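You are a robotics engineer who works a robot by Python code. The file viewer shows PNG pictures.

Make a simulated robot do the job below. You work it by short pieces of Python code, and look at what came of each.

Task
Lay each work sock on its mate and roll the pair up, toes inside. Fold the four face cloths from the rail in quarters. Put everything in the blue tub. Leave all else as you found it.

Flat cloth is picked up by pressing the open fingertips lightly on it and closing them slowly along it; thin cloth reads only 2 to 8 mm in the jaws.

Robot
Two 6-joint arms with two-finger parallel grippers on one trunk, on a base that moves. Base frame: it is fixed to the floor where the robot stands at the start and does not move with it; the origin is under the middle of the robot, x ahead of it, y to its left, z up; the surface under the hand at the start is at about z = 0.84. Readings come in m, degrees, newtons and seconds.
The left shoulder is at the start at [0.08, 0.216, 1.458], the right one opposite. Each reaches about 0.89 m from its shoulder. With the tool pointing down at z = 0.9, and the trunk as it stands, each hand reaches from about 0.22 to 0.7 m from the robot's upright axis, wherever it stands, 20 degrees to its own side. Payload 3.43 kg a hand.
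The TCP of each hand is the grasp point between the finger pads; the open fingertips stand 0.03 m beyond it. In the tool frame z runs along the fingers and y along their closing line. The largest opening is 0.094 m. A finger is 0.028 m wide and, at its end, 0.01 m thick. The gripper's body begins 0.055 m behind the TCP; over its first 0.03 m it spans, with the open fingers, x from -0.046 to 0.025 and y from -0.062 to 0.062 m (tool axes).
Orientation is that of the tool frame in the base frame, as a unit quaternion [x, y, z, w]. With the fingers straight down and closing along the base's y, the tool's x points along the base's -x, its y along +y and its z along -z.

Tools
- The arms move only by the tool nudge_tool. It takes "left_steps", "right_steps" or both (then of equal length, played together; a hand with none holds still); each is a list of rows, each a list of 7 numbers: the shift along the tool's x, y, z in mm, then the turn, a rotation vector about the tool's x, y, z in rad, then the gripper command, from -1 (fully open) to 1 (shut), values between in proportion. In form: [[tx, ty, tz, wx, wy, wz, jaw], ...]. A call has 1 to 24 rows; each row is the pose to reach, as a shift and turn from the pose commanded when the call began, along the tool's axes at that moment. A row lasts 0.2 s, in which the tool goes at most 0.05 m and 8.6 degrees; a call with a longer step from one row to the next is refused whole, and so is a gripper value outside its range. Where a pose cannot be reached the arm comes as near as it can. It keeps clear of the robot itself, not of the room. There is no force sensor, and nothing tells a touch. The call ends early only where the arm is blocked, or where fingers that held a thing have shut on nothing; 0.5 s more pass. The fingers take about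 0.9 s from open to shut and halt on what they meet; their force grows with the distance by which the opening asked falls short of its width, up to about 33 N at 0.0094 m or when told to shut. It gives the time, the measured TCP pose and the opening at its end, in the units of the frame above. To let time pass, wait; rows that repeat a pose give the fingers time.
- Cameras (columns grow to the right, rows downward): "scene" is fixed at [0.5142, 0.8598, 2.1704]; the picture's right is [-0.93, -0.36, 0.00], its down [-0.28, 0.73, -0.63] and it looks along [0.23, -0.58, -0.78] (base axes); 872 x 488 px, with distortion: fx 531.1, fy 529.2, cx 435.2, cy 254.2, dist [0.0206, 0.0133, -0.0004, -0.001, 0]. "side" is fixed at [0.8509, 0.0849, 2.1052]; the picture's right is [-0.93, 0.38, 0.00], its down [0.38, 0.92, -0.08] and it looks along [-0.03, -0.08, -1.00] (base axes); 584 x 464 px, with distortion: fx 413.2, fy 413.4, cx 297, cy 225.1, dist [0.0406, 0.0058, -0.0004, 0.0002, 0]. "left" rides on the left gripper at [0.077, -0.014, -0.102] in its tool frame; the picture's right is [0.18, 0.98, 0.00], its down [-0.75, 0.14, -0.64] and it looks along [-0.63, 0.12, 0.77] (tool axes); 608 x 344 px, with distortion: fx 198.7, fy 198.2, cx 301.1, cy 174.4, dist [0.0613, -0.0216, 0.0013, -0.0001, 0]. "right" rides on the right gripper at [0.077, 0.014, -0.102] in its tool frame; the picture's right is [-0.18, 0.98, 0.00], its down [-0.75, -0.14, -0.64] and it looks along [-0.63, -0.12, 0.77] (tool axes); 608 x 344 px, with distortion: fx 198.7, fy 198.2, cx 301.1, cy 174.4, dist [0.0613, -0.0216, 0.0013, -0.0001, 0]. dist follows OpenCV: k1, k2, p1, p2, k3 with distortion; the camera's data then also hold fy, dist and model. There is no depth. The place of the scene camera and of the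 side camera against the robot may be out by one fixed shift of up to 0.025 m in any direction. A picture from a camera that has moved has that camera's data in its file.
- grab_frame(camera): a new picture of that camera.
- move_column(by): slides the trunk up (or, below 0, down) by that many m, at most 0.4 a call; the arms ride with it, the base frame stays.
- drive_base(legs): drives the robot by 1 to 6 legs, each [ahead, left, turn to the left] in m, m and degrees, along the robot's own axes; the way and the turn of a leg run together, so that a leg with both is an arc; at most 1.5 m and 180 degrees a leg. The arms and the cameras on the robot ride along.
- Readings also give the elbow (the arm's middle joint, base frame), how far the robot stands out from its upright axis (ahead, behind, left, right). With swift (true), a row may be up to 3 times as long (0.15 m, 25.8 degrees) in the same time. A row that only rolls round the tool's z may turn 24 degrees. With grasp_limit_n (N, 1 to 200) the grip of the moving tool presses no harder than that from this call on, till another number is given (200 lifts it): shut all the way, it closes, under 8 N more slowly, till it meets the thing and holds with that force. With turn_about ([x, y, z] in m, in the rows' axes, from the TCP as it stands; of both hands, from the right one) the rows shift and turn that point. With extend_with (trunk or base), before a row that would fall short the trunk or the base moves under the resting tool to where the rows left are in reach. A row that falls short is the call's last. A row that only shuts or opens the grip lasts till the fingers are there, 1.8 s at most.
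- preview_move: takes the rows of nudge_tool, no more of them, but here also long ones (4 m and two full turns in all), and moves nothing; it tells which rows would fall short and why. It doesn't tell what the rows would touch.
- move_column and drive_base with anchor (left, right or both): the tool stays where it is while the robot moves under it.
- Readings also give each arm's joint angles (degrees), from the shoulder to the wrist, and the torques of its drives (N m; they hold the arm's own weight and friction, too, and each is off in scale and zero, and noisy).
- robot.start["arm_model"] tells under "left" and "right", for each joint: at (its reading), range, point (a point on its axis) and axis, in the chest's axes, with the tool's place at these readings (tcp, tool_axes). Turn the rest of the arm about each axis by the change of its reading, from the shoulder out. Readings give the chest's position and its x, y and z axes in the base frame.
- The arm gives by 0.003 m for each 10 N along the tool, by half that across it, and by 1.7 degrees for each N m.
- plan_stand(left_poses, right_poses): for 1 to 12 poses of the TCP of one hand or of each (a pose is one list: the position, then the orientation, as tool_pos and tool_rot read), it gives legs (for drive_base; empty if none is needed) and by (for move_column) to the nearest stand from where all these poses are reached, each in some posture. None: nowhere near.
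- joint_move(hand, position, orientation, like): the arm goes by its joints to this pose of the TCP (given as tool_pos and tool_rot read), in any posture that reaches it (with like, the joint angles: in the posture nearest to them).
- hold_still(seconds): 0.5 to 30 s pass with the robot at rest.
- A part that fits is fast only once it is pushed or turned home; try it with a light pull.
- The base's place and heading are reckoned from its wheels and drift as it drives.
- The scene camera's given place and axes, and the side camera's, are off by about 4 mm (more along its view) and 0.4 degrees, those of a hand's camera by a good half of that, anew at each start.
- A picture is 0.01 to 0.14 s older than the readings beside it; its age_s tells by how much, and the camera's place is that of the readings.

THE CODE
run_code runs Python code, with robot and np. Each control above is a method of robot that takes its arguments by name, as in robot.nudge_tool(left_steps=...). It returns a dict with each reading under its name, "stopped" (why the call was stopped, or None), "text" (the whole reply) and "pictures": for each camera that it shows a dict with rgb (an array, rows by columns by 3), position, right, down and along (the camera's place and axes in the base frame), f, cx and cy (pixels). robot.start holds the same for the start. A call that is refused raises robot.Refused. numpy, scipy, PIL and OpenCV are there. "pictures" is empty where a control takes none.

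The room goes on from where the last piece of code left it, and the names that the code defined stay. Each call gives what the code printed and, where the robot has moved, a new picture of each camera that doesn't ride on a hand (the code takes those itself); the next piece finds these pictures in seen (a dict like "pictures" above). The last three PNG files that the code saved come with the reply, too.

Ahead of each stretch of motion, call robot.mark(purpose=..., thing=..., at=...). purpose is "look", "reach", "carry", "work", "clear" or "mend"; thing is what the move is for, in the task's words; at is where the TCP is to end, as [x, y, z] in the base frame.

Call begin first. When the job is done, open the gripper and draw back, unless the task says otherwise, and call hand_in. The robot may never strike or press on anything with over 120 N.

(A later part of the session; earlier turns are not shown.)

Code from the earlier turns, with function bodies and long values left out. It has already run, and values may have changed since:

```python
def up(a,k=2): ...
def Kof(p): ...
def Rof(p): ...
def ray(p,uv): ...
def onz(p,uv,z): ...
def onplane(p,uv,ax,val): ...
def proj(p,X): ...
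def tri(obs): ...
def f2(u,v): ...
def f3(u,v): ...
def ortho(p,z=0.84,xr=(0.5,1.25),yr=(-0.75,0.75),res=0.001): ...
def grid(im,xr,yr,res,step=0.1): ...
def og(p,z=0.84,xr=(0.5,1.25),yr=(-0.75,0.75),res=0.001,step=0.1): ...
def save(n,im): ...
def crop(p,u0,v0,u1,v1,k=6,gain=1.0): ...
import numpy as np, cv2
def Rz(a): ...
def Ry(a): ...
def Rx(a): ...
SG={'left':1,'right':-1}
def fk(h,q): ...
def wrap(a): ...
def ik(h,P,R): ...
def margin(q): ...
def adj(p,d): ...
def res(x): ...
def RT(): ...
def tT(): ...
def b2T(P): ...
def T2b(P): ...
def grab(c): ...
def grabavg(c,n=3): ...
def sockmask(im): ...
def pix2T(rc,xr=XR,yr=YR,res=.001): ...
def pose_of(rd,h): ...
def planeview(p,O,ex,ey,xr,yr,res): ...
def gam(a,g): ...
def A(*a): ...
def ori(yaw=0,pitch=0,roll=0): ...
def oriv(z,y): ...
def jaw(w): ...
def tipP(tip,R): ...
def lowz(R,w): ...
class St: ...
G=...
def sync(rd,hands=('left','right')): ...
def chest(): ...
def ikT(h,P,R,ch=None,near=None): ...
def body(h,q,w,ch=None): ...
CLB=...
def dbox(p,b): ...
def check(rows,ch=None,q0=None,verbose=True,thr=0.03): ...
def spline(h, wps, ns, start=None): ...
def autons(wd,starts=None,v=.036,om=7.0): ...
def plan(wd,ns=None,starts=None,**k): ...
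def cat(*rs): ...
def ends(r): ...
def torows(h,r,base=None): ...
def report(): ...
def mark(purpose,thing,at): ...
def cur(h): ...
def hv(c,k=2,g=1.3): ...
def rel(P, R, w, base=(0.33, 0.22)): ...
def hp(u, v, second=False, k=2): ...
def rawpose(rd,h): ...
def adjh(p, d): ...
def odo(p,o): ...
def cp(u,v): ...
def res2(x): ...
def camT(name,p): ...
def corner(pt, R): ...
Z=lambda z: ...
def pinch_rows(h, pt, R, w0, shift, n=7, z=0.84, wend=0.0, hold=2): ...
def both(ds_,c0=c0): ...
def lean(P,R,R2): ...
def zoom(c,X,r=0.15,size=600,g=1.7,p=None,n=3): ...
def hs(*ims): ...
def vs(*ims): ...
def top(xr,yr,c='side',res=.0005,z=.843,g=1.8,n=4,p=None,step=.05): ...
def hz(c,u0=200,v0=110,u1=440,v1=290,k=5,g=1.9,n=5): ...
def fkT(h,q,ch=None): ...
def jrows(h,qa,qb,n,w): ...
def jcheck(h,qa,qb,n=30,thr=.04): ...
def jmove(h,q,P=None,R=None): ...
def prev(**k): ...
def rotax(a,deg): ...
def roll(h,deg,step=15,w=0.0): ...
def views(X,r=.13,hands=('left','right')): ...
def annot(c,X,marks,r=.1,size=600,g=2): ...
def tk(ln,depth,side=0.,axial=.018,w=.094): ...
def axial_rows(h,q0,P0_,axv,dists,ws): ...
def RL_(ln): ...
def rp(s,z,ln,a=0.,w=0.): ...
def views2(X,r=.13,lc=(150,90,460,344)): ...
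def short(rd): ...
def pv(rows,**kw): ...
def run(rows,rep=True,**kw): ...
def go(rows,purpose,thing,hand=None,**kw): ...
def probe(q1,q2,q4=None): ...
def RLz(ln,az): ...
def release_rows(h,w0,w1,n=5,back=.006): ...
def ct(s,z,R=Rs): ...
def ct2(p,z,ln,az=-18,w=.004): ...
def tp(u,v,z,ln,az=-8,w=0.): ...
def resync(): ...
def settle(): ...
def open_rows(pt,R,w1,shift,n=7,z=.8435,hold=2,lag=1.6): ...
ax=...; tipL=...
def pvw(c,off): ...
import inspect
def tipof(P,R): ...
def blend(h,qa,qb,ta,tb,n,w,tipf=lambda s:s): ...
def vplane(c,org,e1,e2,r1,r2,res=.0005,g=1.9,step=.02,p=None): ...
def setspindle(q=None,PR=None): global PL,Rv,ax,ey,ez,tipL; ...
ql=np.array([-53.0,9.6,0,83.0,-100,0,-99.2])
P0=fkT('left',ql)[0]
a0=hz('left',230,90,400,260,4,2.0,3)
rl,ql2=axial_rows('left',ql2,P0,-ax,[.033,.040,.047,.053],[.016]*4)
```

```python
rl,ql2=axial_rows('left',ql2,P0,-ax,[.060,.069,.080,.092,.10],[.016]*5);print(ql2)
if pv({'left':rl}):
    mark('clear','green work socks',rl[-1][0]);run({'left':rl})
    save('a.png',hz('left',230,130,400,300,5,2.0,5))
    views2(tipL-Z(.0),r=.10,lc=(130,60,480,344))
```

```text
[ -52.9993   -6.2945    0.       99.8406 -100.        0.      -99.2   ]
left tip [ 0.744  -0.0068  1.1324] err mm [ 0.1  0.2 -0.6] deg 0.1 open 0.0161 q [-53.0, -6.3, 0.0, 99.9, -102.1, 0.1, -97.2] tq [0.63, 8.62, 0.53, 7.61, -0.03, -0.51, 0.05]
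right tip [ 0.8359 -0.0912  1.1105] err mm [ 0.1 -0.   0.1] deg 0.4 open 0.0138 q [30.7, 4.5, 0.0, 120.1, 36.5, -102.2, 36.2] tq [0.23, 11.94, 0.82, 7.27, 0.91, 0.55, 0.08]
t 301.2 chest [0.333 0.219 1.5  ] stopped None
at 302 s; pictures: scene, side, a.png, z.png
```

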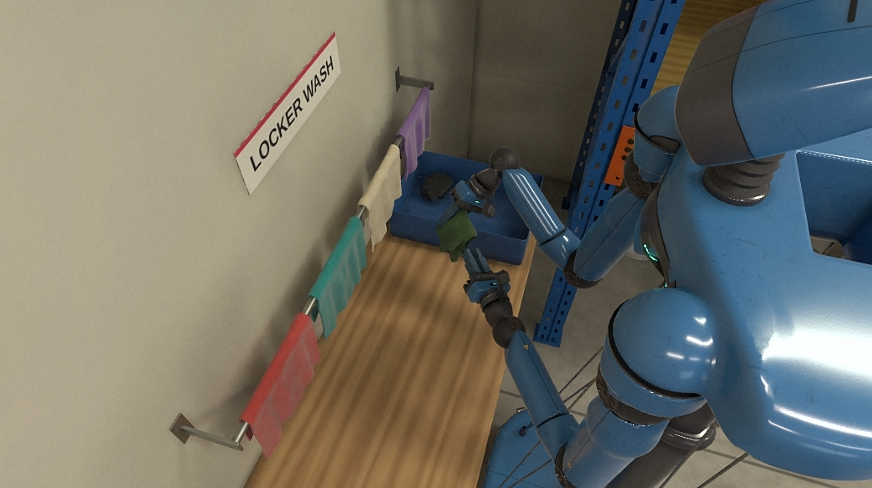

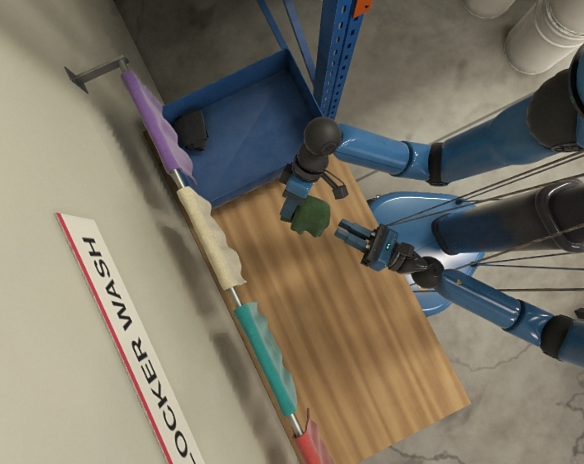

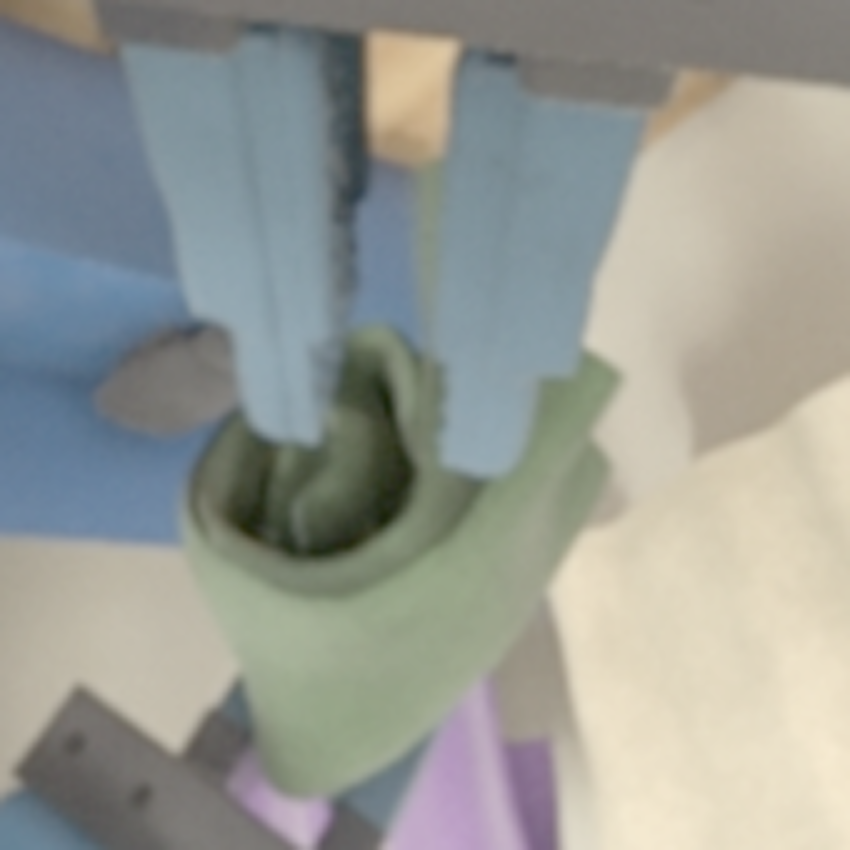

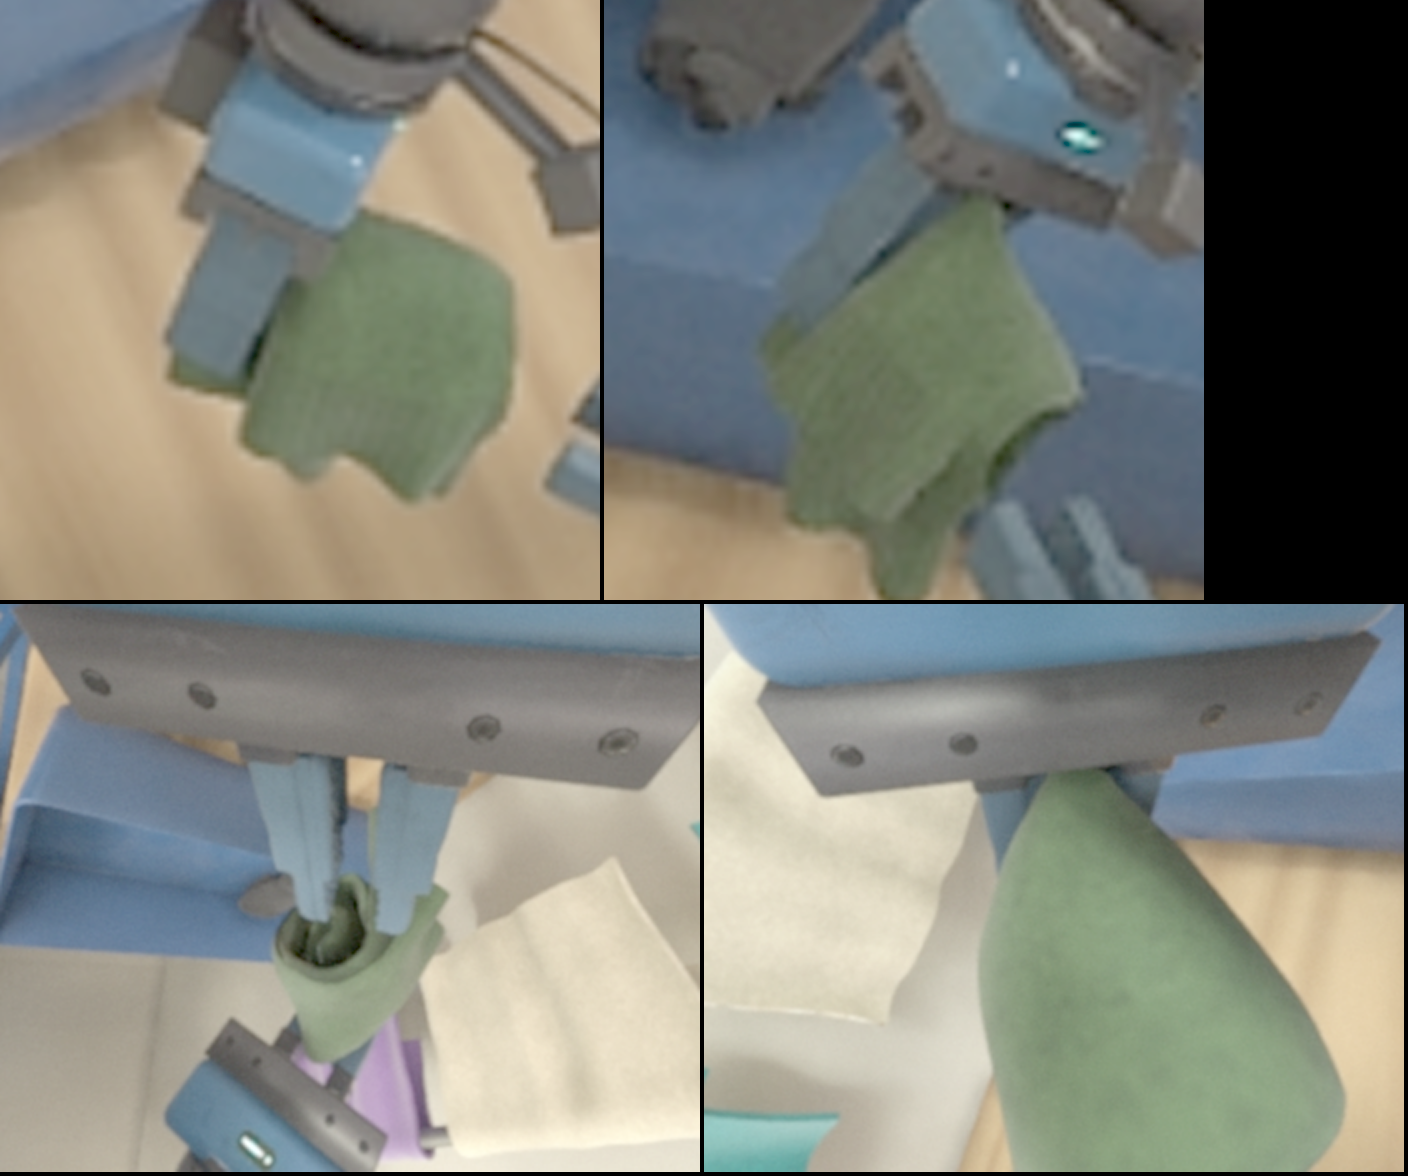

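```python
ps=grabavg('scene',6);pd=grabavg('side',6)
def crop(p,x0,y0,x1,y1,k=4,g=1.4,step=20):
    im=up(gam(p['rgb'][y0:y1,x0:x1].copy(),g),k).copy()
    for x in range((x0//step+1)*step,x1,step):
        i=int((x-x0+.5)*k);im[::6,i]=(0,0,0);cv2.putText(im,str(x),(i+1,10),0,.35,(255,0,0),1)
    for y in range((y0//step+1)*step,y1,step):
        j=int((y-y0+.5)*k);im[j,::6]=(0,0,0);cv2.putText(im,str(y),(1,j-2),0,.35,(255,0,0),1)
    return im
save('a.png',hs(crop(ps,330,70,450,270,5),crop(ps,230,265,350,465,5)))
save('b.png',hs(crop(pd,110,55,250,255,5),crop(pd,200,264,340,464,5)))
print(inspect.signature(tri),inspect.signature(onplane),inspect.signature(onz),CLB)
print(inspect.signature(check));print(ps['position'],pd['position'])
```

```text
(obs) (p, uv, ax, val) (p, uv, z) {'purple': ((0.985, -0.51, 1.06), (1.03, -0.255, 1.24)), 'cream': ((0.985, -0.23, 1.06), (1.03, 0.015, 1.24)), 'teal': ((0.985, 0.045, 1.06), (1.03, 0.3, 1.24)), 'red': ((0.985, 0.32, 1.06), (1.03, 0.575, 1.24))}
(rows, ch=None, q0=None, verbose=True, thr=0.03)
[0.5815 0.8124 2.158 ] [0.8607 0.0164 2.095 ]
at 302 s; pictures: a.png, b.png
```

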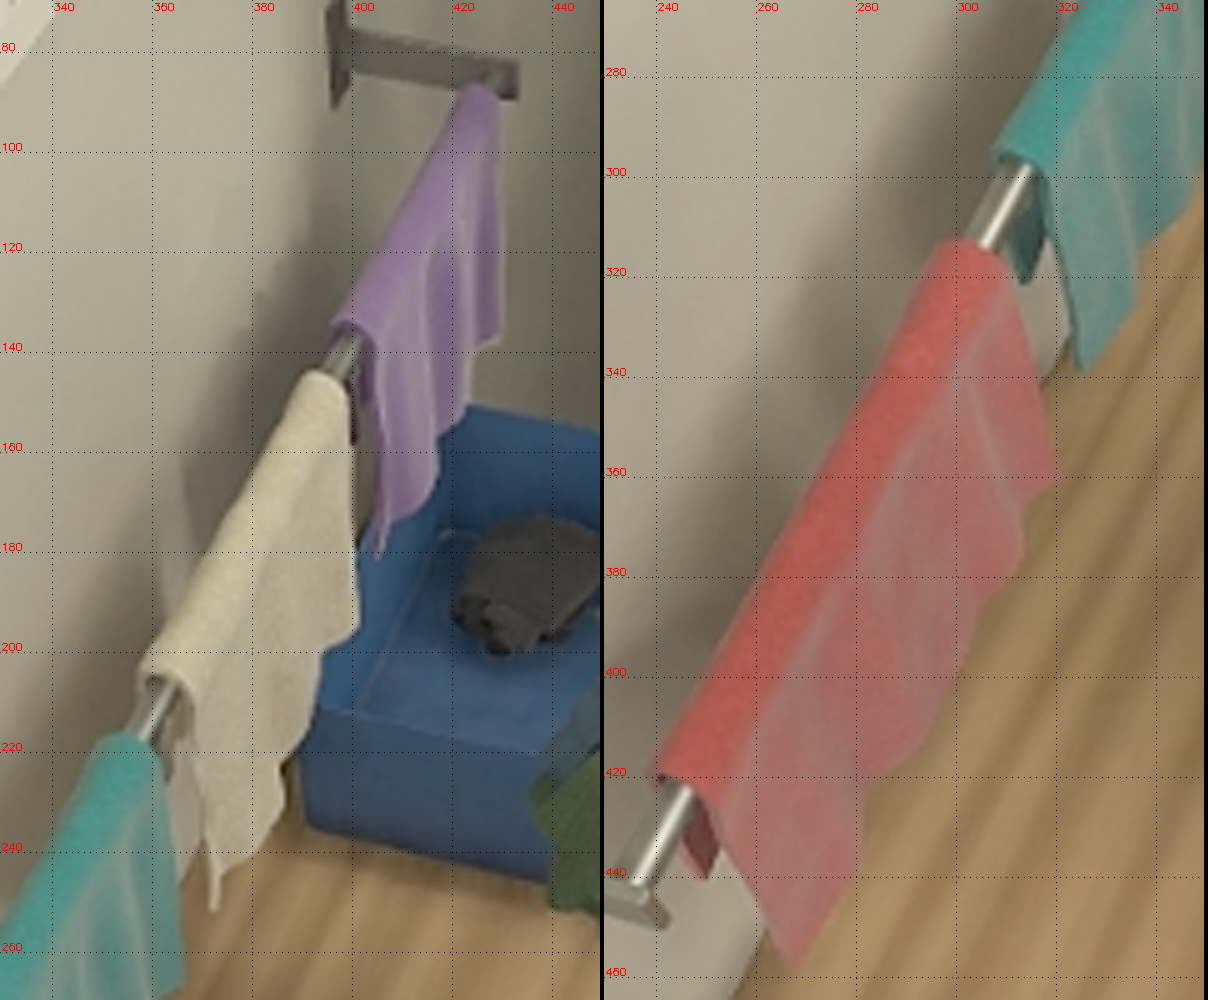

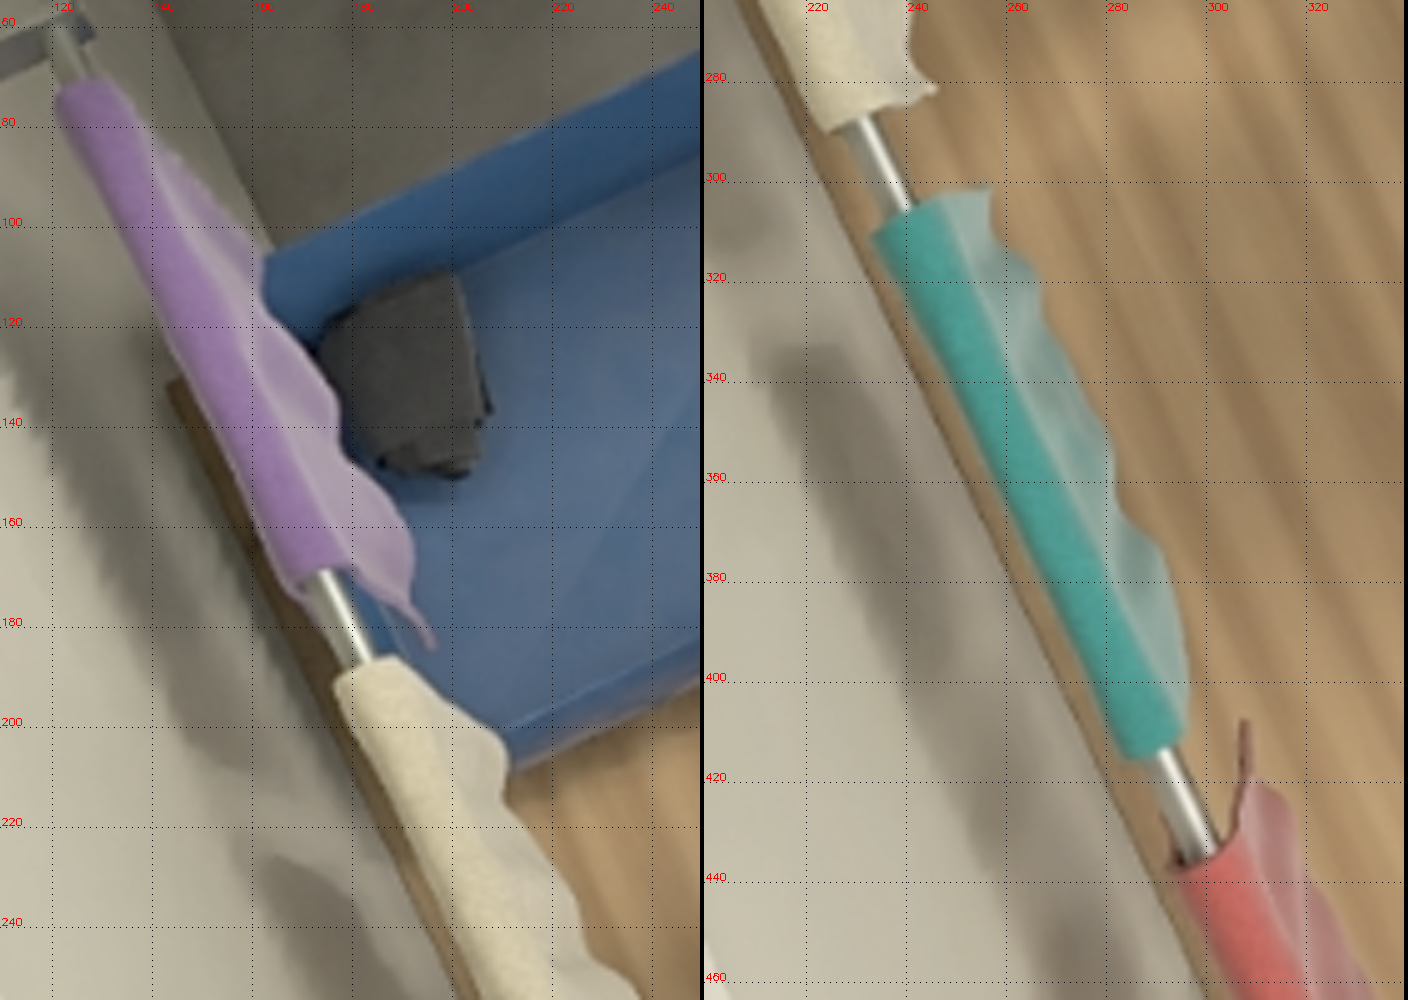

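```python
obs={'pR':((429.5,137.9),(161.9,106.9)),'pL':((405.1,180.9),(196.1,183.5)),'cR':((401.1,194.5),(209.5,202.1)),'cL':((372.1,251.5),(246.1,281.1)),'tR':((366.3,266.5),(256.9,301.1)),'tL':((325.3,338.9),(296.1,403.5)),'rR':((320.1,360.1),(307.3,407.1))}
CN={}
for k,(a,b) in obs.items():
    r=tri([(ps,a),(pd,b)]);print(k,r);CN[k]=r[0] if isinstance(r,tuple) else r
print(onz(ps,(267.3,458.1),1.07),onz(ps,(267.3,458.1),1.06))
for c in ('left','right'): save(c+'.png',hv(c))
```

```text
pR (array([ 0.9954, -0.4833,  1.0608]), [0.0006, 0.0006])
pL (array([ 1.0025, -0.2651,  1.0675]), [0.0003, 0.0003])
cR (array([ 0.9938, -0.2073,  1.0684]), [0.0007, 0.0007])
cL (array([0.9995, 0.0098, 1.0598]), [0.001, 0.001])
tR (array([0.9951, 0.0651, 1.0649]), [0.0004, 0.0004])
tL (array([1.0029, 0.3106, 1.1006]), [0.0095, 0.0095])
rR (array([0.997 , 0.3446, 1.0623]), [0.0005, 0.0005])
[1.0023 0.5764 1.07  ] [1.0062 0.5742 1.06  ]
at 302 s; pictures: left.png, right.png
```

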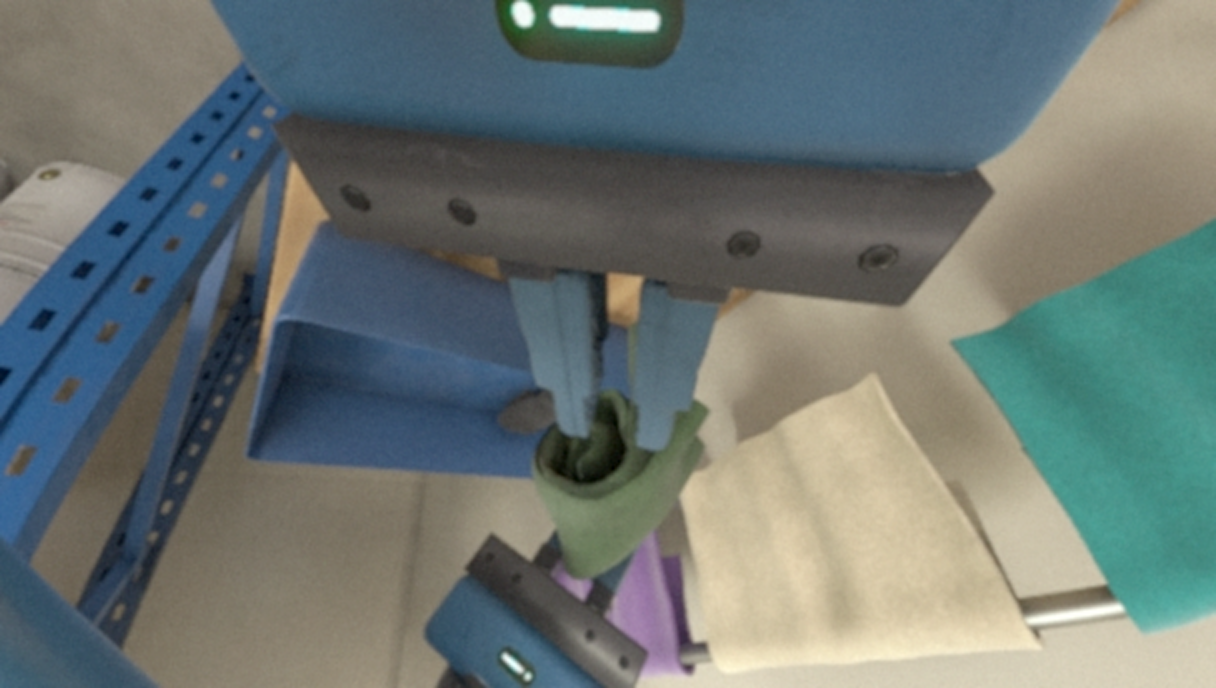

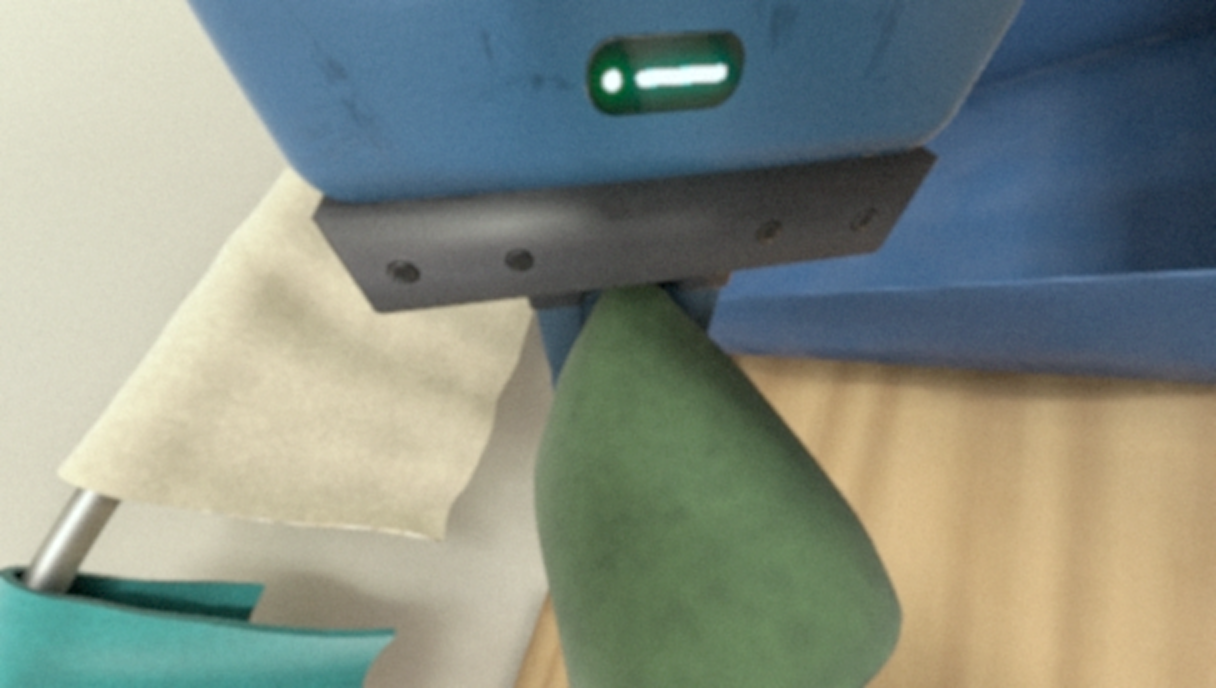

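```python
def Rg(h,a,rot):
    s=SG[h];return Ry(rot)@ori(-s*a,90,0)
print(SG,Rg('left',45,0).round(2),Rg('left',45,90).round(2))
COR={'purple':((1.0025,-.265,1.067),(.997,-.495,1.061)),'cream':((1.0,.010,1.060),(.997,-.215,1.068)),'teal':((1.008,.295,1.065),(.995,.065,1.065)),'red':((1.005,.575,1.063),(.997,.345,1.062))}
def cposes(name,vf,a=45):
    out={}
    for h,c in zip(('left','right'),COR[name]):
        s=SG[h];c=A(*c);R=Rg(h,a,0);T=c+A(0,-s*.028,.016);vv=vf+s*.093
        L=[(T-.05*R[:,2],R),(T,R),(T+A(-.08,0,.06),Rg(h,a,20)),(T+A(-.2,0,.1 if name!='purple' else .16),Rg(h,a,35))]
        L+=[(A(.70,vv,1.08),Rg(h,a,50)),(A(.83,vv,.96),Rg(h,a,65)),(A(.72,vv,.853),Rg(h,a,80))]
        out[h]=[(tipP(t,R),R) for t,R in L]
    return out
def mm(h,P,R,ch):
    try:
        q=ikT(h,P,R,ch=ch,near=np.array([0,20,0,80,0,-60,0.]))
        return (-99,None) if q is None else (margin(q),q)
    except Exception as e: return (-99,None)
for ub in (.333,.38):
  for vb in (.0,.058):
    for zc in (1.3,1.36,1.42,1.5):
        row=[]
        for n in COR:
            ps_=cposes(n,vb);row.append([int(min(mm(h,P,R,A(ub,vb,zc))[0] for P,R in ps_[h][:4])) for h in SG])
        row.append([int(min(mm(h,P,R,A(ub,vb,zc))[0] for P,R in ps_[h][4:])) for h in SG])
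        print(ub,vb,zc,row)
```

```text
{'left': 1, 'right': -1} [[-0.    0.71  0.71]
 [ 0.    0.71 -0.71]
 [-1.    0.   -0.  ]] [[-1.    0.   -0.  ]
 [ 0.    0.71 -0.71]
 [-0.   -0.71 -0.71]]
0.333 0.0 1.3 [[-99, -99], [-99, -99], [-99, -99], [-99, -99], [-99, -99]]
0.333 0.0 1.36 [[-99, -99], [-99, -99], [-99, -99], [-99, -99], [-99, -99]]
0.333 0.0 1.42 [[-99, -99], [-99, -99], [-99, -99], [-99, -99], [-99, -99]]
0.333 0.0 1.5 [[-99, -99], [-99, -99], [-99, -99], [-99, -99], [-99, -99]]
0.333 0.058 1.3 [[-99, -99], [-99, -99], [-99, -99], [-99, -99], [-99, -99]]
0.333 0.058 1.36 [[-99, -99], [-99, -99], [-99, -99], [-99, -99], [-99, -99]]
0.333 0.058 1.42 [[-99, -99], [-99, -99], [-99, -99], [-99, -99], [-99, -99]]
0.333 0.058 1.5 [[-99, -99], [-99, -99], [-99, -99], [-99, -99], [-99, -99]]
0.38 0.0 1.3 [[-99, -99], [-99, -99], [-99, -99], [-99, -99], [-99, -99]]
0.38 0.0 1.36 [[-99, -99], [-99, -99], [-99, -99], [-99, -99], [-99, -99]]
0.38 0.0 1.42 [[-99, -99], [-99, -99], [-99, -99], [-99, -99], [-99, -99]]
0.38 0.0 1.5 [[-99, -99], [-99, -99], [-99, -99], [-99, -99], [-99, -99]]
0.38 0.058 1.3 [[-99, -99], [-99, -99], [-99, -99], [-99, -99], [-99, -99]]
0.38 0.058 1.36 [[-99, -99], [-99, -99], [-99, -99], [-99, -99], [-99, -99]]
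0.38 0.058 1.42 [[-99, -99], [-99, -99], [-99, -99], [-99, -99], [-99, -99]]
0.38 0.058 1.5 [[-99, -99], [-99, -99], [-99, -99], [-99, -99], [-99, -99]]
at 302 s; pictures: none, as the robot has not moved
```

```python
print(chest())
import dis
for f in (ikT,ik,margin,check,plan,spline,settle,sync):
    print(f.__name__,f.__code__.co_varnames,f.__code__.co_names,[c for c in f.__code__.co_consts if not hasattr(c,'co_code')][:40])
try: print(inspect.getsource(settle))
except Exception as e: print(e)
P,R=cposes('cream',.058)['left'][1]
print(ikT('left',P,R))
```

```text
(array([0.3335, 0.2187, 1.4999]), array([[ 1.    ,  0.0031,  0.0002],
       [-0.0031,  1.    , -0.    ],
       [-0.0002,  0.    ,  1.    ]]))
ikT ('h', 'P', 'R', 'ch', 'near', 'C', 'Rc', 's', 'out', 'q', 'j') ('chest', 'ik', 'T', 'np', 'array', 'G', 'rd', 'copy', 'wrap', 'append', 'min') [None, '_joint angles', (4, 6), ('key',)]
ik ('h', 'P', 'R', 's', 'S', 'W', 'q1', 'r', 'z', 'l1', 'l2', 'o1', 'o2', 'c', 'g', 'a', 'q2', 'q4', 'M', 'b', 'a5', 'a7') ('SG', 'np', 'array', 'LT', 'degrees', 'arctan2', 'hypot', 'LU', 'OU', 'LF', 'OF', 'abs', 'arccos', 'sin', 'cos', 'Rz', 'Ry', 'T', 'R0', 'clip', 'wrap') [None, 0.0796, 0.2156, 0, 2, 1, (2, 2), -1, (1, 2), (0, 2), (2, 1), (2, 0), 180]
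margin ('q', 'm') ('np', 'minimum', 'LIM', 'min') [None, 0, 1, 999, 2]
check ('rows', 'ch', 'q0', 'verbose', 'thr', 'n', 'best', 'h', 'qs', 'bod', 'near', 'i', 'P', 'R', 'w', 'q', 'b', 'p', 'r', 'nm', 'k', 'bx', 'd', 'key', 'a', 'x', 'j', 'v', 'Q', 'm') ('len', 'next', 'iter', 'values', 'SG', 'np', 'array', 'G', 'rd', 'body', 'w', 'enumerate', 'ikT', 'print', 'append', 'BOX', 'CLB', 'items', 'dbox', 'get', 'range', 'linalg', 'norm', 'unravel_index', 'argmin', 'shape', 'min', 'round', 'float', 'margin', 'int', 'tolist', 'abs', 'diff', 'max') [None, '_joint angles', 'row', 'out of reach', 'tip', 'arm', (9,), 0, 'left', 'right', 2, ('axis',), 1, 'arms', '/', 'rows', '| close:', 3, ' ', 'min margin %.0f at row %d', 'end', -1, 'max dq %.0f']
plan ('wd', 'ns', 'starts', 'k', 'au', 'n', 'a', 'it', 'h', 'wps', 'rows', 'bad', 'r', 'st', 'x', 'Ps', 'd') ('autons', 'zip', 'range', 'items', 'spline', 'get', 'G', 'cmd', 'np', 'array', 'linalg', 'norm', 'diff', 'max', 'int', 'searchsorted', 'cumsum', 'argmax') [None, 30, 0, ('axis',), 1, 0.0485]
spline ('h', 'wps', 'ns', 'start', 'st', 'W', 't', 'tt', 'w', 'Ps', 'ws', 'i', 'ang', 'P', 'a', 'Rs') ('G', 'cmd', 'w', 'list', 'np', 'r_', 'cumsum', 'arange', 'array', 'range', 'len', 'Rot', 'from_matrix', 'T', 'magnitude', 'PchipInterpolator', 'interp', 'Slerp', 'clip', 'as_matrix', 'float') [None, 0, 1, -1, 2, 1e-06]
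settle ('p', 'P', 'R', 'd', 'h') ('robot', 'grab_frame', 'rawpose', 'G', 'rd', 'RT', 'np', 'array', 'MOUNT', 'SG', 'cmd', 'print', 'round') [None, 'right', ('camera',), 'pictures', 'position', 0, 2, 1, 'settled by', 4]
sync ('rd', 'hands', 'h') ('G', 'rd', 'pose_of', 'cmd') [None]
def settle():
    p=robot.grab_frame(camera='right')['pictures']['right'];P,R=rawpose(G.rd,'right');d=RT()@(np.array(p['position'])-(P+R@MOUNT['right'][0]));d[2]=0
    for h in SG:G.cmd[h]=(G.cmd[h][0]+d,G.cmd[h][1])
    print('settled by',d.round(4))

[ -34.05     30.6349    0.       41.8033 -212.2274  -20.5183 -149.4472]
at 302 s; pictures: none, as the robot has not moved
```

```python
def br(q):
    q=np.array(q,float);wr=lambda x:(x+180)%360-180
    a=q.copy();a[4]=wr(a[4]);a[6]=wr(a[6]);b=q.copy();b[4]=wr(q[4]+180);b[5]=-q[5];b[6]=wr(q[6]+180)
    return a if a[5]<0 else b
def mm(h,P,R,ch):
    q=ikT(h,P,R,ch=(A(*ch),np.eye(3)),near=np.array([0,20,0,80,0,-60,0.]))
    return None if q is None else br(q)
for ub,vb,zc in [(.333,.04,1.33),(.333,.04,1.40),(.333,.04,1.47)]:
    print('==',ub,vb,zc)
    for n in COR:
        ps_=cposes(n,vb)
        for h in SG:
            print(n[:3],h[0],' | '.join('none' if q is None else ' '.join('%d'%x for x in q[[0,1,3,4,5,6]]) for q in [mm(h,P,R,(ub,vb,zc)) for P,R in ps_[h][1:(7 if n=='cream' else 4)]]))
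```

```text
== 0.333 0.04 1.33
pur l -42 37 61 17 -10 -16 | -47 34 89 0 -47 14 | -56 41 108 -5 -83 29
pur r 47 50 36 89 -92 -93 | 52 42 73 81 -104 -52 | 61 47 93 90 -122 -17
cre l -14 14 97 57 -37 -50 | -17 13 122 31 -66 -7 | -23 14 144 25 -95 16 | 13 -9 155 56 -106 6 | 7 3 118 48 -99 1 | 8 -11 116 46 -100 -2
cre r 23 17 94 81 -69 -65 | 27 17 118 68 -89 -26 | 35 18 139 77 -110 2 | 13 -9 155 56 -106 6 | 7 3 118 48 -99 1 | 8 -11 116 46 -100 -2
tea l 22 19 91 81 -69 -67 | 26 18 116 68 -88 -27 | 34 19 137 75 -109 1
tea r -13 13 99 56 -38 -49 | -16 13 124 31 -67 -6 | -22 14 146 25 -96 17
red l 47 53 32 89 -92 -94 | 52 43 71 80 -103 -52 | 60 41 91 85 -121 -26
red r -42 36 62 15 -9 -15 | -47 33 89 -1 -47 15 | -57 33 108 -5 -75 30
== 0.333 0.04 1.4
pur l -42 38 47 143 -4 -143 | -47 30 83 0 -37 15 | -56 33 107 -5 -74 30
pur r none | 52 39 66 78 -102 -62 | 61 39 92 85 -121 -27
cre l -14 12 87 73 -32 -70 | -17 7 116 35 -55 -15 | -23 2 140 25 -80 9 | 13 -20 146 52 -95 -9 | 7 0 109 47 -91 -8 | 8 -11 104 45 -91 -11
cre r 23 15 84 85 -68 -78 | 27 11 112 69 -85 -38 | 35 7 135 72 -106 -12 | 13 -20 146 52 -95 -9 | 7 0 109 47 -91 -8 | 8 -11 104 45 -91 -11
tea l 22 17 81 86 -67 -79 | 26 12 110 68 -84 -39 | 34 8 133 71 -105 -12
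tea r -13 11 89 71 -33 -68 | -16 6 118 35 -56 -15 | -22 2 142 25 -81 10
red l none | 52 40 64 78 -101 -62 | 60 35 88 80 -120 -36
red r -42 38 47 148 -4 -148 | -47 29 83 -1 -37 15 | -57 26 105 -6 -65 31
== 0.333 0.04 1.47
pur l none | -47 27 74 0 -26 15 | -56 26 104 -5 -64 31
pur r none | 52 38 54 76 -100 -74 | 61 34 88 79 -120 -38
cre l -14 13 74 93 -30 -94 | -17 3 108 42 -46 -25 | -23 -5 133 27 -66 2 | 13 -25 136 52 -86 -21 | 7 -1 98 48 -82 -17 | 8 -9 90 46 -82 -20
cre r 23 16 71 90 -68 -92 | 27 7 104 70 -80 -49 | 35 0 129 68 -102 -26 | 13 -25 136 52 -86 -21 | 7 -1 98 48 -82 -17 | 8 -9 90 46 -82 -20
tea l 22 18 67 91 -67 -93 | 26 8 102 70 -79 -50 | 34 0 127 68 -100 -26
tea r -13 12 77 91 -31 -91 | -16 2 109 41 -47 -25 | -22 -6 135 27 -68 3
red l none | 52 39 53 76 -99 -74 | 60 31 82 74 -118 -48
red r none | -47 27 74 -1 -26 16 | -57 20 99 -7 -54 33
at 302 s; pictures: none, as the robot has not moved
```

```python
print('bracket',onz(ps,(242,447),1.22),onz(ps,(432,86),1.22))
def fq(q): return 'none' if q is None else ' '.join('%d'%x for x in q[[0,1,3,4,5,6]])
def cposes(name,vf,a=45):
    out={}
    for h,c in zip(('left','right'),COR[name]):
        s=SG[h];c=A(*c);R=Rg(h,a,0);T=c+A(0,-s*.028,.016);vv=vf+s*.093
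        L=[(T-.1*R[:,2],R),(T,R),(T+A(-.08,0,.05),Rg(h,a,12))]
        L+=[(A(.80,(vv+T[1])/2,1.13 if name!='purple' else 1.22),Rg(h,a,25)),(A(.75,vv,1.08),Rg(h,a,35)),(A(.89,vv,.96),Rg(h,a,60)),(A(.78,vv,.853),Rg(h,a-3,80))]
        out[h]=[(tipP(t,R),R) for t,R in L]
    return out
for ub,vb,zc,ns_,vf in [(.333,.218,1.34,('red','teal'),.18),(.333,.218,1.38,('red','teal'),.18),(.333,-.04,1.34,('purple','cream'),.07)]:
    print('==',ub,vb,zc)
    for n in ns_:
        ps_=cposes(n,vf)
        for h in SG: print(n[:3],h[0],' | '.join(fq(mm(h,P,R,(ub,vb,zc))) for P,R in ps_[h]))
    print('tub',' | '.join(fq(mm('right',*tp(*x)[:2],(ub,vb,zc))) for x in [(1.01,-.36,.858,45,-8),(.92,-.36,.98,45,-8),(1.01,-.40,.858,45,-8)]))
    Rd=ori(0,0,0)
    print('tubv',' | '.join(fq(mm('right',tipP(A(*x),Rd),Rd,(ub,vb,zc))) for x in [(.70,-.46,.845),(.70,-.37,.845),(.84,-.46,.845),(.84,-.37,.845),(.84,-.3,1.10),(.7,-.3,1.10),(.83,vf-.115,.84),(.83,vf-.2,1.10)]))
    print('fold2',' | '.join(fq(mm('left',tipP(A(*x),Rd),Rd,(ub,vb,zc))) for x in [(.83,vf+.115,.84),(.83,vf,.95),(.83,vf-.115,.85)]))
```

```text
bracket [0.9955 0.6045 1.22  ] [ 1.0005 -0.5313  1.22  ]
== 0.333 0.218 1.34
red l 44 24 81 89 -89 -73 | 33 26 78 86 -78 -74 | 38 21 103 79 -90 -46 | 31 1 139 70 -96 -20 | 1 -13 148 46 -83 -8 | 0 9 108 45 -88 -2 | 0 -2 107 42 -93 4
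red r -21 4 109 47 -33 -42 | -26 19 89 46 -26 -43 | -30 14 113 19 -48 -7 | -14 -3 144 32 -74 -2 | 22 -11 146 61 -95 -16 | 11 10 106 50 -95 -8 | 12 -1 106 44 -101 -5
tea l 11 3 110 74 -59 -60 | 0 13 98 69 -48 -60 | 0 8 122 51 -64 -28 | 0 -4 145 46 -80 -10 | 1 -13 148 46 -83 -8 | 0 9 108 45 -88 -2 | 0 -2 107 42 -93 4
tea r 22 5 109 80 -70 -63 | 10 12 99 75 -58 -63 | 12 7 123 61 -72 -33 | 18 -2 143 60 -89 -16 | 22 -11 146 61 -95 -16 | 11 10 106 50 -95 -8 | 12 -1 106 44 -101 -5
tub 38 33 56 26 -52 50 | 44 24 93 25 -80 57 | 41 40 45 30 -49 44
tubv 58 32 68 0 -101 -58 | 52 19 89 0 -108 -52 | 47 57 22 0 -79 -47 | 41 36 61 0 -97 -41 | 35 46 92 0 -139 -35 | 46 35 117 0 -153 -46 | -8 12 99 0 -111 8 | 3 35 117 0 -153 -3
fold2 -18 14 95 0 -110 18 | -31 28 95 0 -123 31 | -41 34 65 0 -100 41
== 0.333 0.218 1.38
red l 44 23 75 89 -89 -80 | 33 25 72 88 -78 -81 | 38 18 99 79 -88 -53 | 31 -3 135 69 -93 -28 | 1 -18 143 47 -76 -15 | 0 7 103 45 -84 -7 | 0 -3 101 41 -88 0
red r -21 3 103 56 -29 -53 | -26 17 84 58 -22 -56 | -30 11 109 22 -41 -10 | -14 -8 140 34 -66 -8 | 22 -15 141 60 -90 -24 | 11 8 101 49 -91 -14 | 12 -1 100 43 -96 -10
tea l 11 2 105 78 -57 -68 | 0 12 92 75 -46 -69 | 0 4 118 54 -60 -34 | 0 -9 141 47 -74 -17 | 1 -18 143 47 -76 -15 | 0 7 103 45 -84 -7 | 0 -3 101 41 -88 0
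tea r 22 3 103 83 -69 -71 | 10 11 94 79 -56 -71 | 12 4 119 63 -69 -40 | 18 -7 139 61 -84 -24 | 22 -15 141 60 -90 -24 | 11 8 101 49 -91 -14 | 12 -1 100 43 -96 -10
tub 38 35 45 30 -44 45 | 44 22 89 25 -75 55 | 41 44 29 36 -40 35
tubv 58 32 61 0 -94 -58 | 52 18 83 0 -102 -52 | none | 41 37 53 0 -90 -41 | 35 42 92 0 -134 -35 | 46 30 117 0 -147 -46 | -8 10 93 0 -104 8 | 3 30 116 0 -147 -3
fold2 -18 13 89 0 -103 18 | -31 25 92 0 -117 31 | -41 34 58 0 -93 41
== 0.333 -0.04 1.34
pur l -33 12 100 28 -25 -25 | -35 28 76 33 -17 -32 | -41 23 100 6 -42 2 | -17 13 149 28 -92 9 | 37 -5 140 71 -105 -20 | 21 13 102 53 -101 -15 | 23 2 102 44 -109 -13
pur r 52 36 60 90 -97 -82 | 42 36 61 89 -87 -82 | 47 29 88 84 -97 -53 | 33 16 143 75 -103 -1 | -18 -12 146 30 -74 3 | -9 10 107 40 -82 4 | -12 -1 106 38 -86 12
cre l 7 1 112 72 -55 -60 | -3 12 99 67 -45 -59 | -4 6 123 47 -61 -26 | 14 -3 144 58 -87 -15 | 37 -5 140 71 -105 -20 | 21 13 102 53 -101 -15 | 23 2 102 44 -109 -13
cre r 25 7 107 81 -72 -64 | 13 13 98 76 -60 -64 | 15 8 122 64 -75 -34 | 3 -4 145 49 -82 -11 | -18 -12 146 30 -74 3 | -9 10 107 40 -82 4 | -12 -1 106 38 -86 12
tub 10 13 87 2 -56 86 | 13 6 120 3 -82 85 | 15 15 85 6 -56 80
tubv 35 1 113 0 -115 -35 | 21 -4 120 0 -115 -21 | 25 20 88 0 -108 -25 | 14 15 95 0 -110 -14 | 5 36 114 0 -151 -5 | 8 26 142 0 -168 -8 | -26 19 89 0 -108 26 | -16 37 113 0 -151 16
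fold2 1 11 100 0 -111 -1 | -14 20 108 0 -129 14 | -27 20 89 0 -109 27
at 302 s; pictures: none, as the robot has not moved
```

```python
rows=plan({'right':[tp(.875,-.22,1.115,43,12),tp(.91,-.36,1.10,45,-6)]},ns=[6,7])
ok=go(rows,'carry','green work socks')
c=A(*COR['red'][0]);R=Rg('left',45,0);Tl=c+A(0,-.028,.016)
Ppre=tipP(Tl-.115*R[:,2]+Z(.12),R);q=br(ikT('left',Ppre,R,near=np.array([44,24,0,81,89,-89,-73.])));print(q.round(0))
if ok:
    mark('reach','red face cloth',Ppre)
    rd=jmove('left',q,Ppre,R)
    views2(tipof(*cur('right')[:2]),r=.12,lc=(130,60,480,344))
```

```text
rows 13 | close: []
  right min margin 15 at row 0 [33.0, 5.0, 0.0, 119.0, 36.0, -100.0, 38.0] end [46.0, 22.0, 0.0, 90.0, 28.0, -77.0, 52.0] max dq 3
left tip [ 0.7442 -0.007   1.1326] err mm [ 0.3  0.  -0.5] deg 0.0 open 0.0161 q [-53.0, -6.3, 0.0, 99.8, -102.2, 0.1, -97.1] tq [0.71, 8.55, 0.77, 7.27, -0.08, -0.48, 0.15]
right tip [ 0.9106 -0.3599  1.1005] err mm [0.7 0.1 0.6] deg 0.2 open 0.0137 q [45.9, 22.4, 0.0, 90.3, 27.7, -77.0, 52.5] tq [-0.55, 19.31, 0.96, 8.21, 0.76, 0.78, 0.17]
t 305.6 chest [0.334 0.219 1.5  ] stopped None
[ 47.  24.   0.  76.  90. -91. -80.]
left tip [0.9238 0.6285 1.2   ] err mm [0. 0. 0.] deg 0.0 open 0.0161 q [46.6, 23.5, 0.0, 76.3, 90.2, -91.3, -80.0] tq [0.56, 16.38, 0.77, 6.69, 1.16, 0.04, 0.17]
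right tip [ 0.9104 -0.3598  1.1006] err mm [0.5 0.2 0.7] deg 0.2 open 0.0137 q [45.9, 22.4, 0.0, 90.3, 27.7, -77.1, 52.4] tq [-0.44, 19.84, 0.61, 8.6, 0.8, 0.76, 0.2]
t 311.4 chest [0.334 0.219 1.5  ] stopped None
at 312 s; pictures: scene, side, z.png
```

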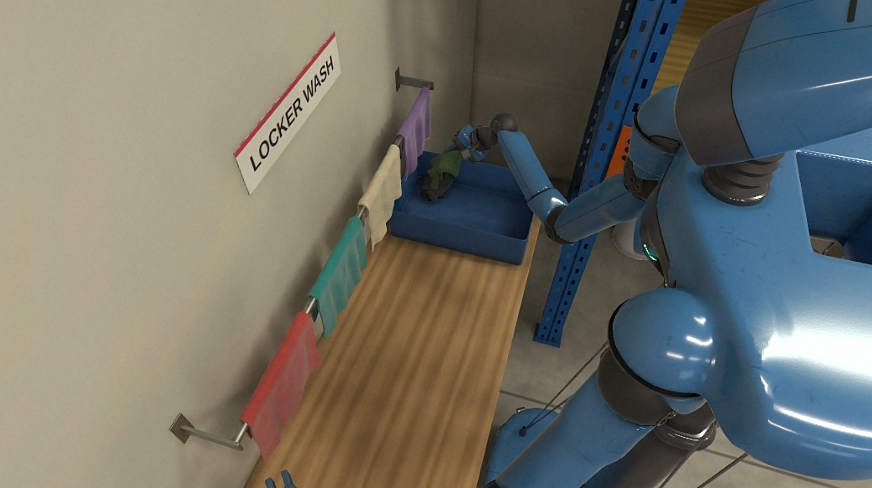

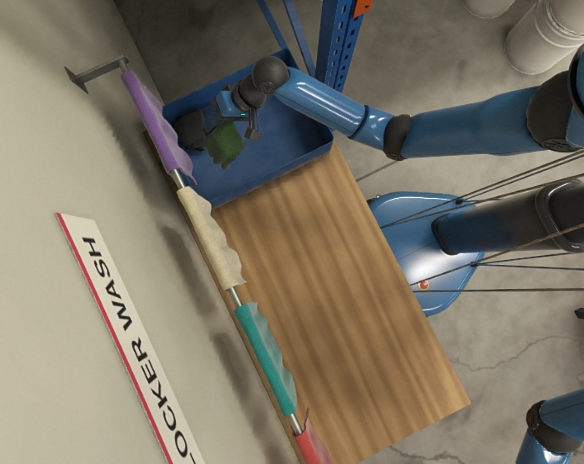

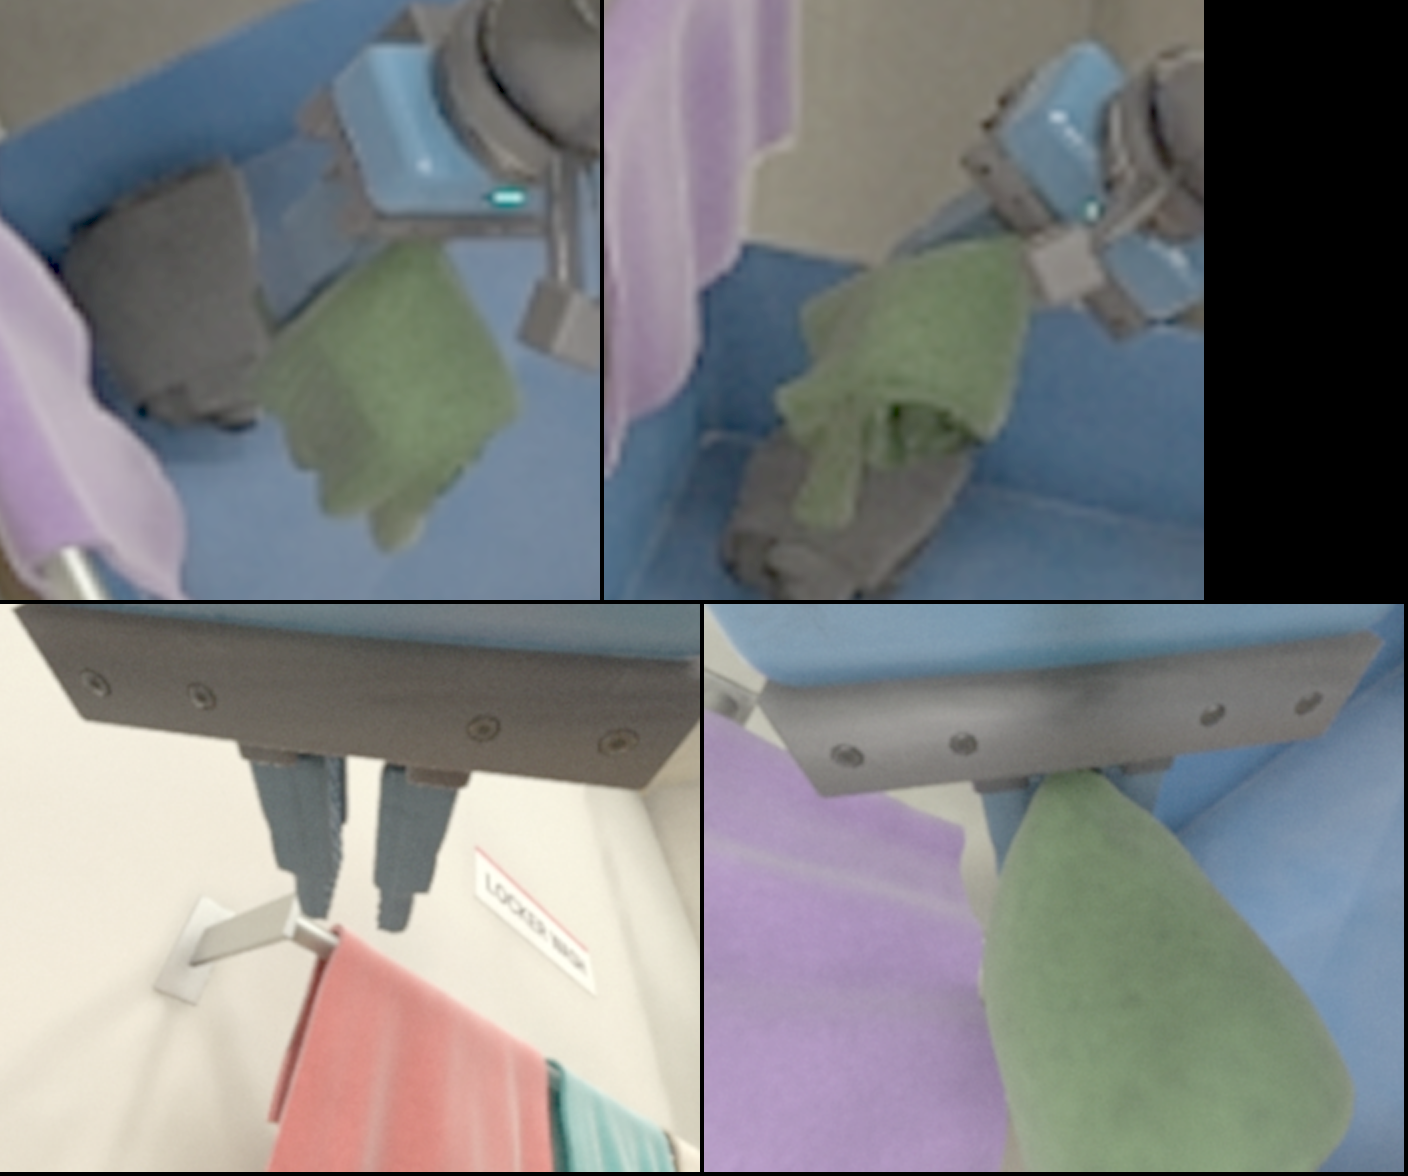

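```python
mark('carry','green work socks',cur('right')[0]-Z(.12))
rd=robot.move_column(by=-.12);sync(rd);G.log.append(rd['text']);report()
rows=plan({'right':[tp(.935,-.362,.905,44,-6),tp(.968,-.364,.872,43,-6),tp(1.003,-.365,.858,45,-6)]},ns=[3,3,4])
ok=go(rows,'carry','green work socks')
X=A(.98,-.33,.87)
save('z.png',hs(zoom('side',X,.11,600,2,n=3),zoom('scene',X,.11,600,2,n=3)));save('r.png',hv('right'))
```

```text
left tip [0.9239 0.6287 1.0801] err mm [0. 0. 0.] deg 0.0 open 0.0161 q [46.6, 23.5, 0.0, 76.3, 90.2, -91.3, -80.1] tq [0.56, 15.38, 0.93, 6.01, 1.11, -0.03, 0.05]
right tip [ 0.9104 -0.36    0.9814] err mm [0. 0. 0.] deg 0.0 open 0.0137 q [45.9, 22.5, 0.0, 90.3, 27.7, -77.1, 52.4] tq [0.18, 19.35, 0.47, 8.44, 0.9, 0.93, 0.14]
t 313.8 chest [0.333 0.219 1.38 ] stopped None
rows 10 | close: [(('right', 'tubL', 'arm'), 0.006, 'cam', 9), (('right', 'table', 'tip'), 0.014, 'tip', 9)]
  right min margin 43 at row 0 [45.0, 22.0, 0.0, 85.0, 28.0, -72.0, 50.0] end [39.0, 36.0, 0.0, 45.0, 33.0, -46.0, 41.0] max dq 5
left tip [0.9239 0.6286 1.0795] err mm [ 0.1 -0.  -0.6] deg 0.2 open 0.0161 q [46.6, 23.5, 0.0, 76.2, 90.2, -91.3, -80.1] tq [0.89, 16.02, 0.62, 6.25, 1.1, -0.05, 0.13]
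right tip [ 1.0033 -0.365   0.8575] err mm [ 0.2 -0.  -0.5] deg 0.5 open 0.0137 q [39.3, 35.8, 0.0, 45.5, 32.7, -46.3, 40.7] tq [-0.27, 23.19, 0.92, 8.43, 0.79, 0.58, 0.21]
t 317.1 chest [0.334 0.219 1.38 ] stopped None
at 317 s; pictures: scene, side, z.png, r.png
```

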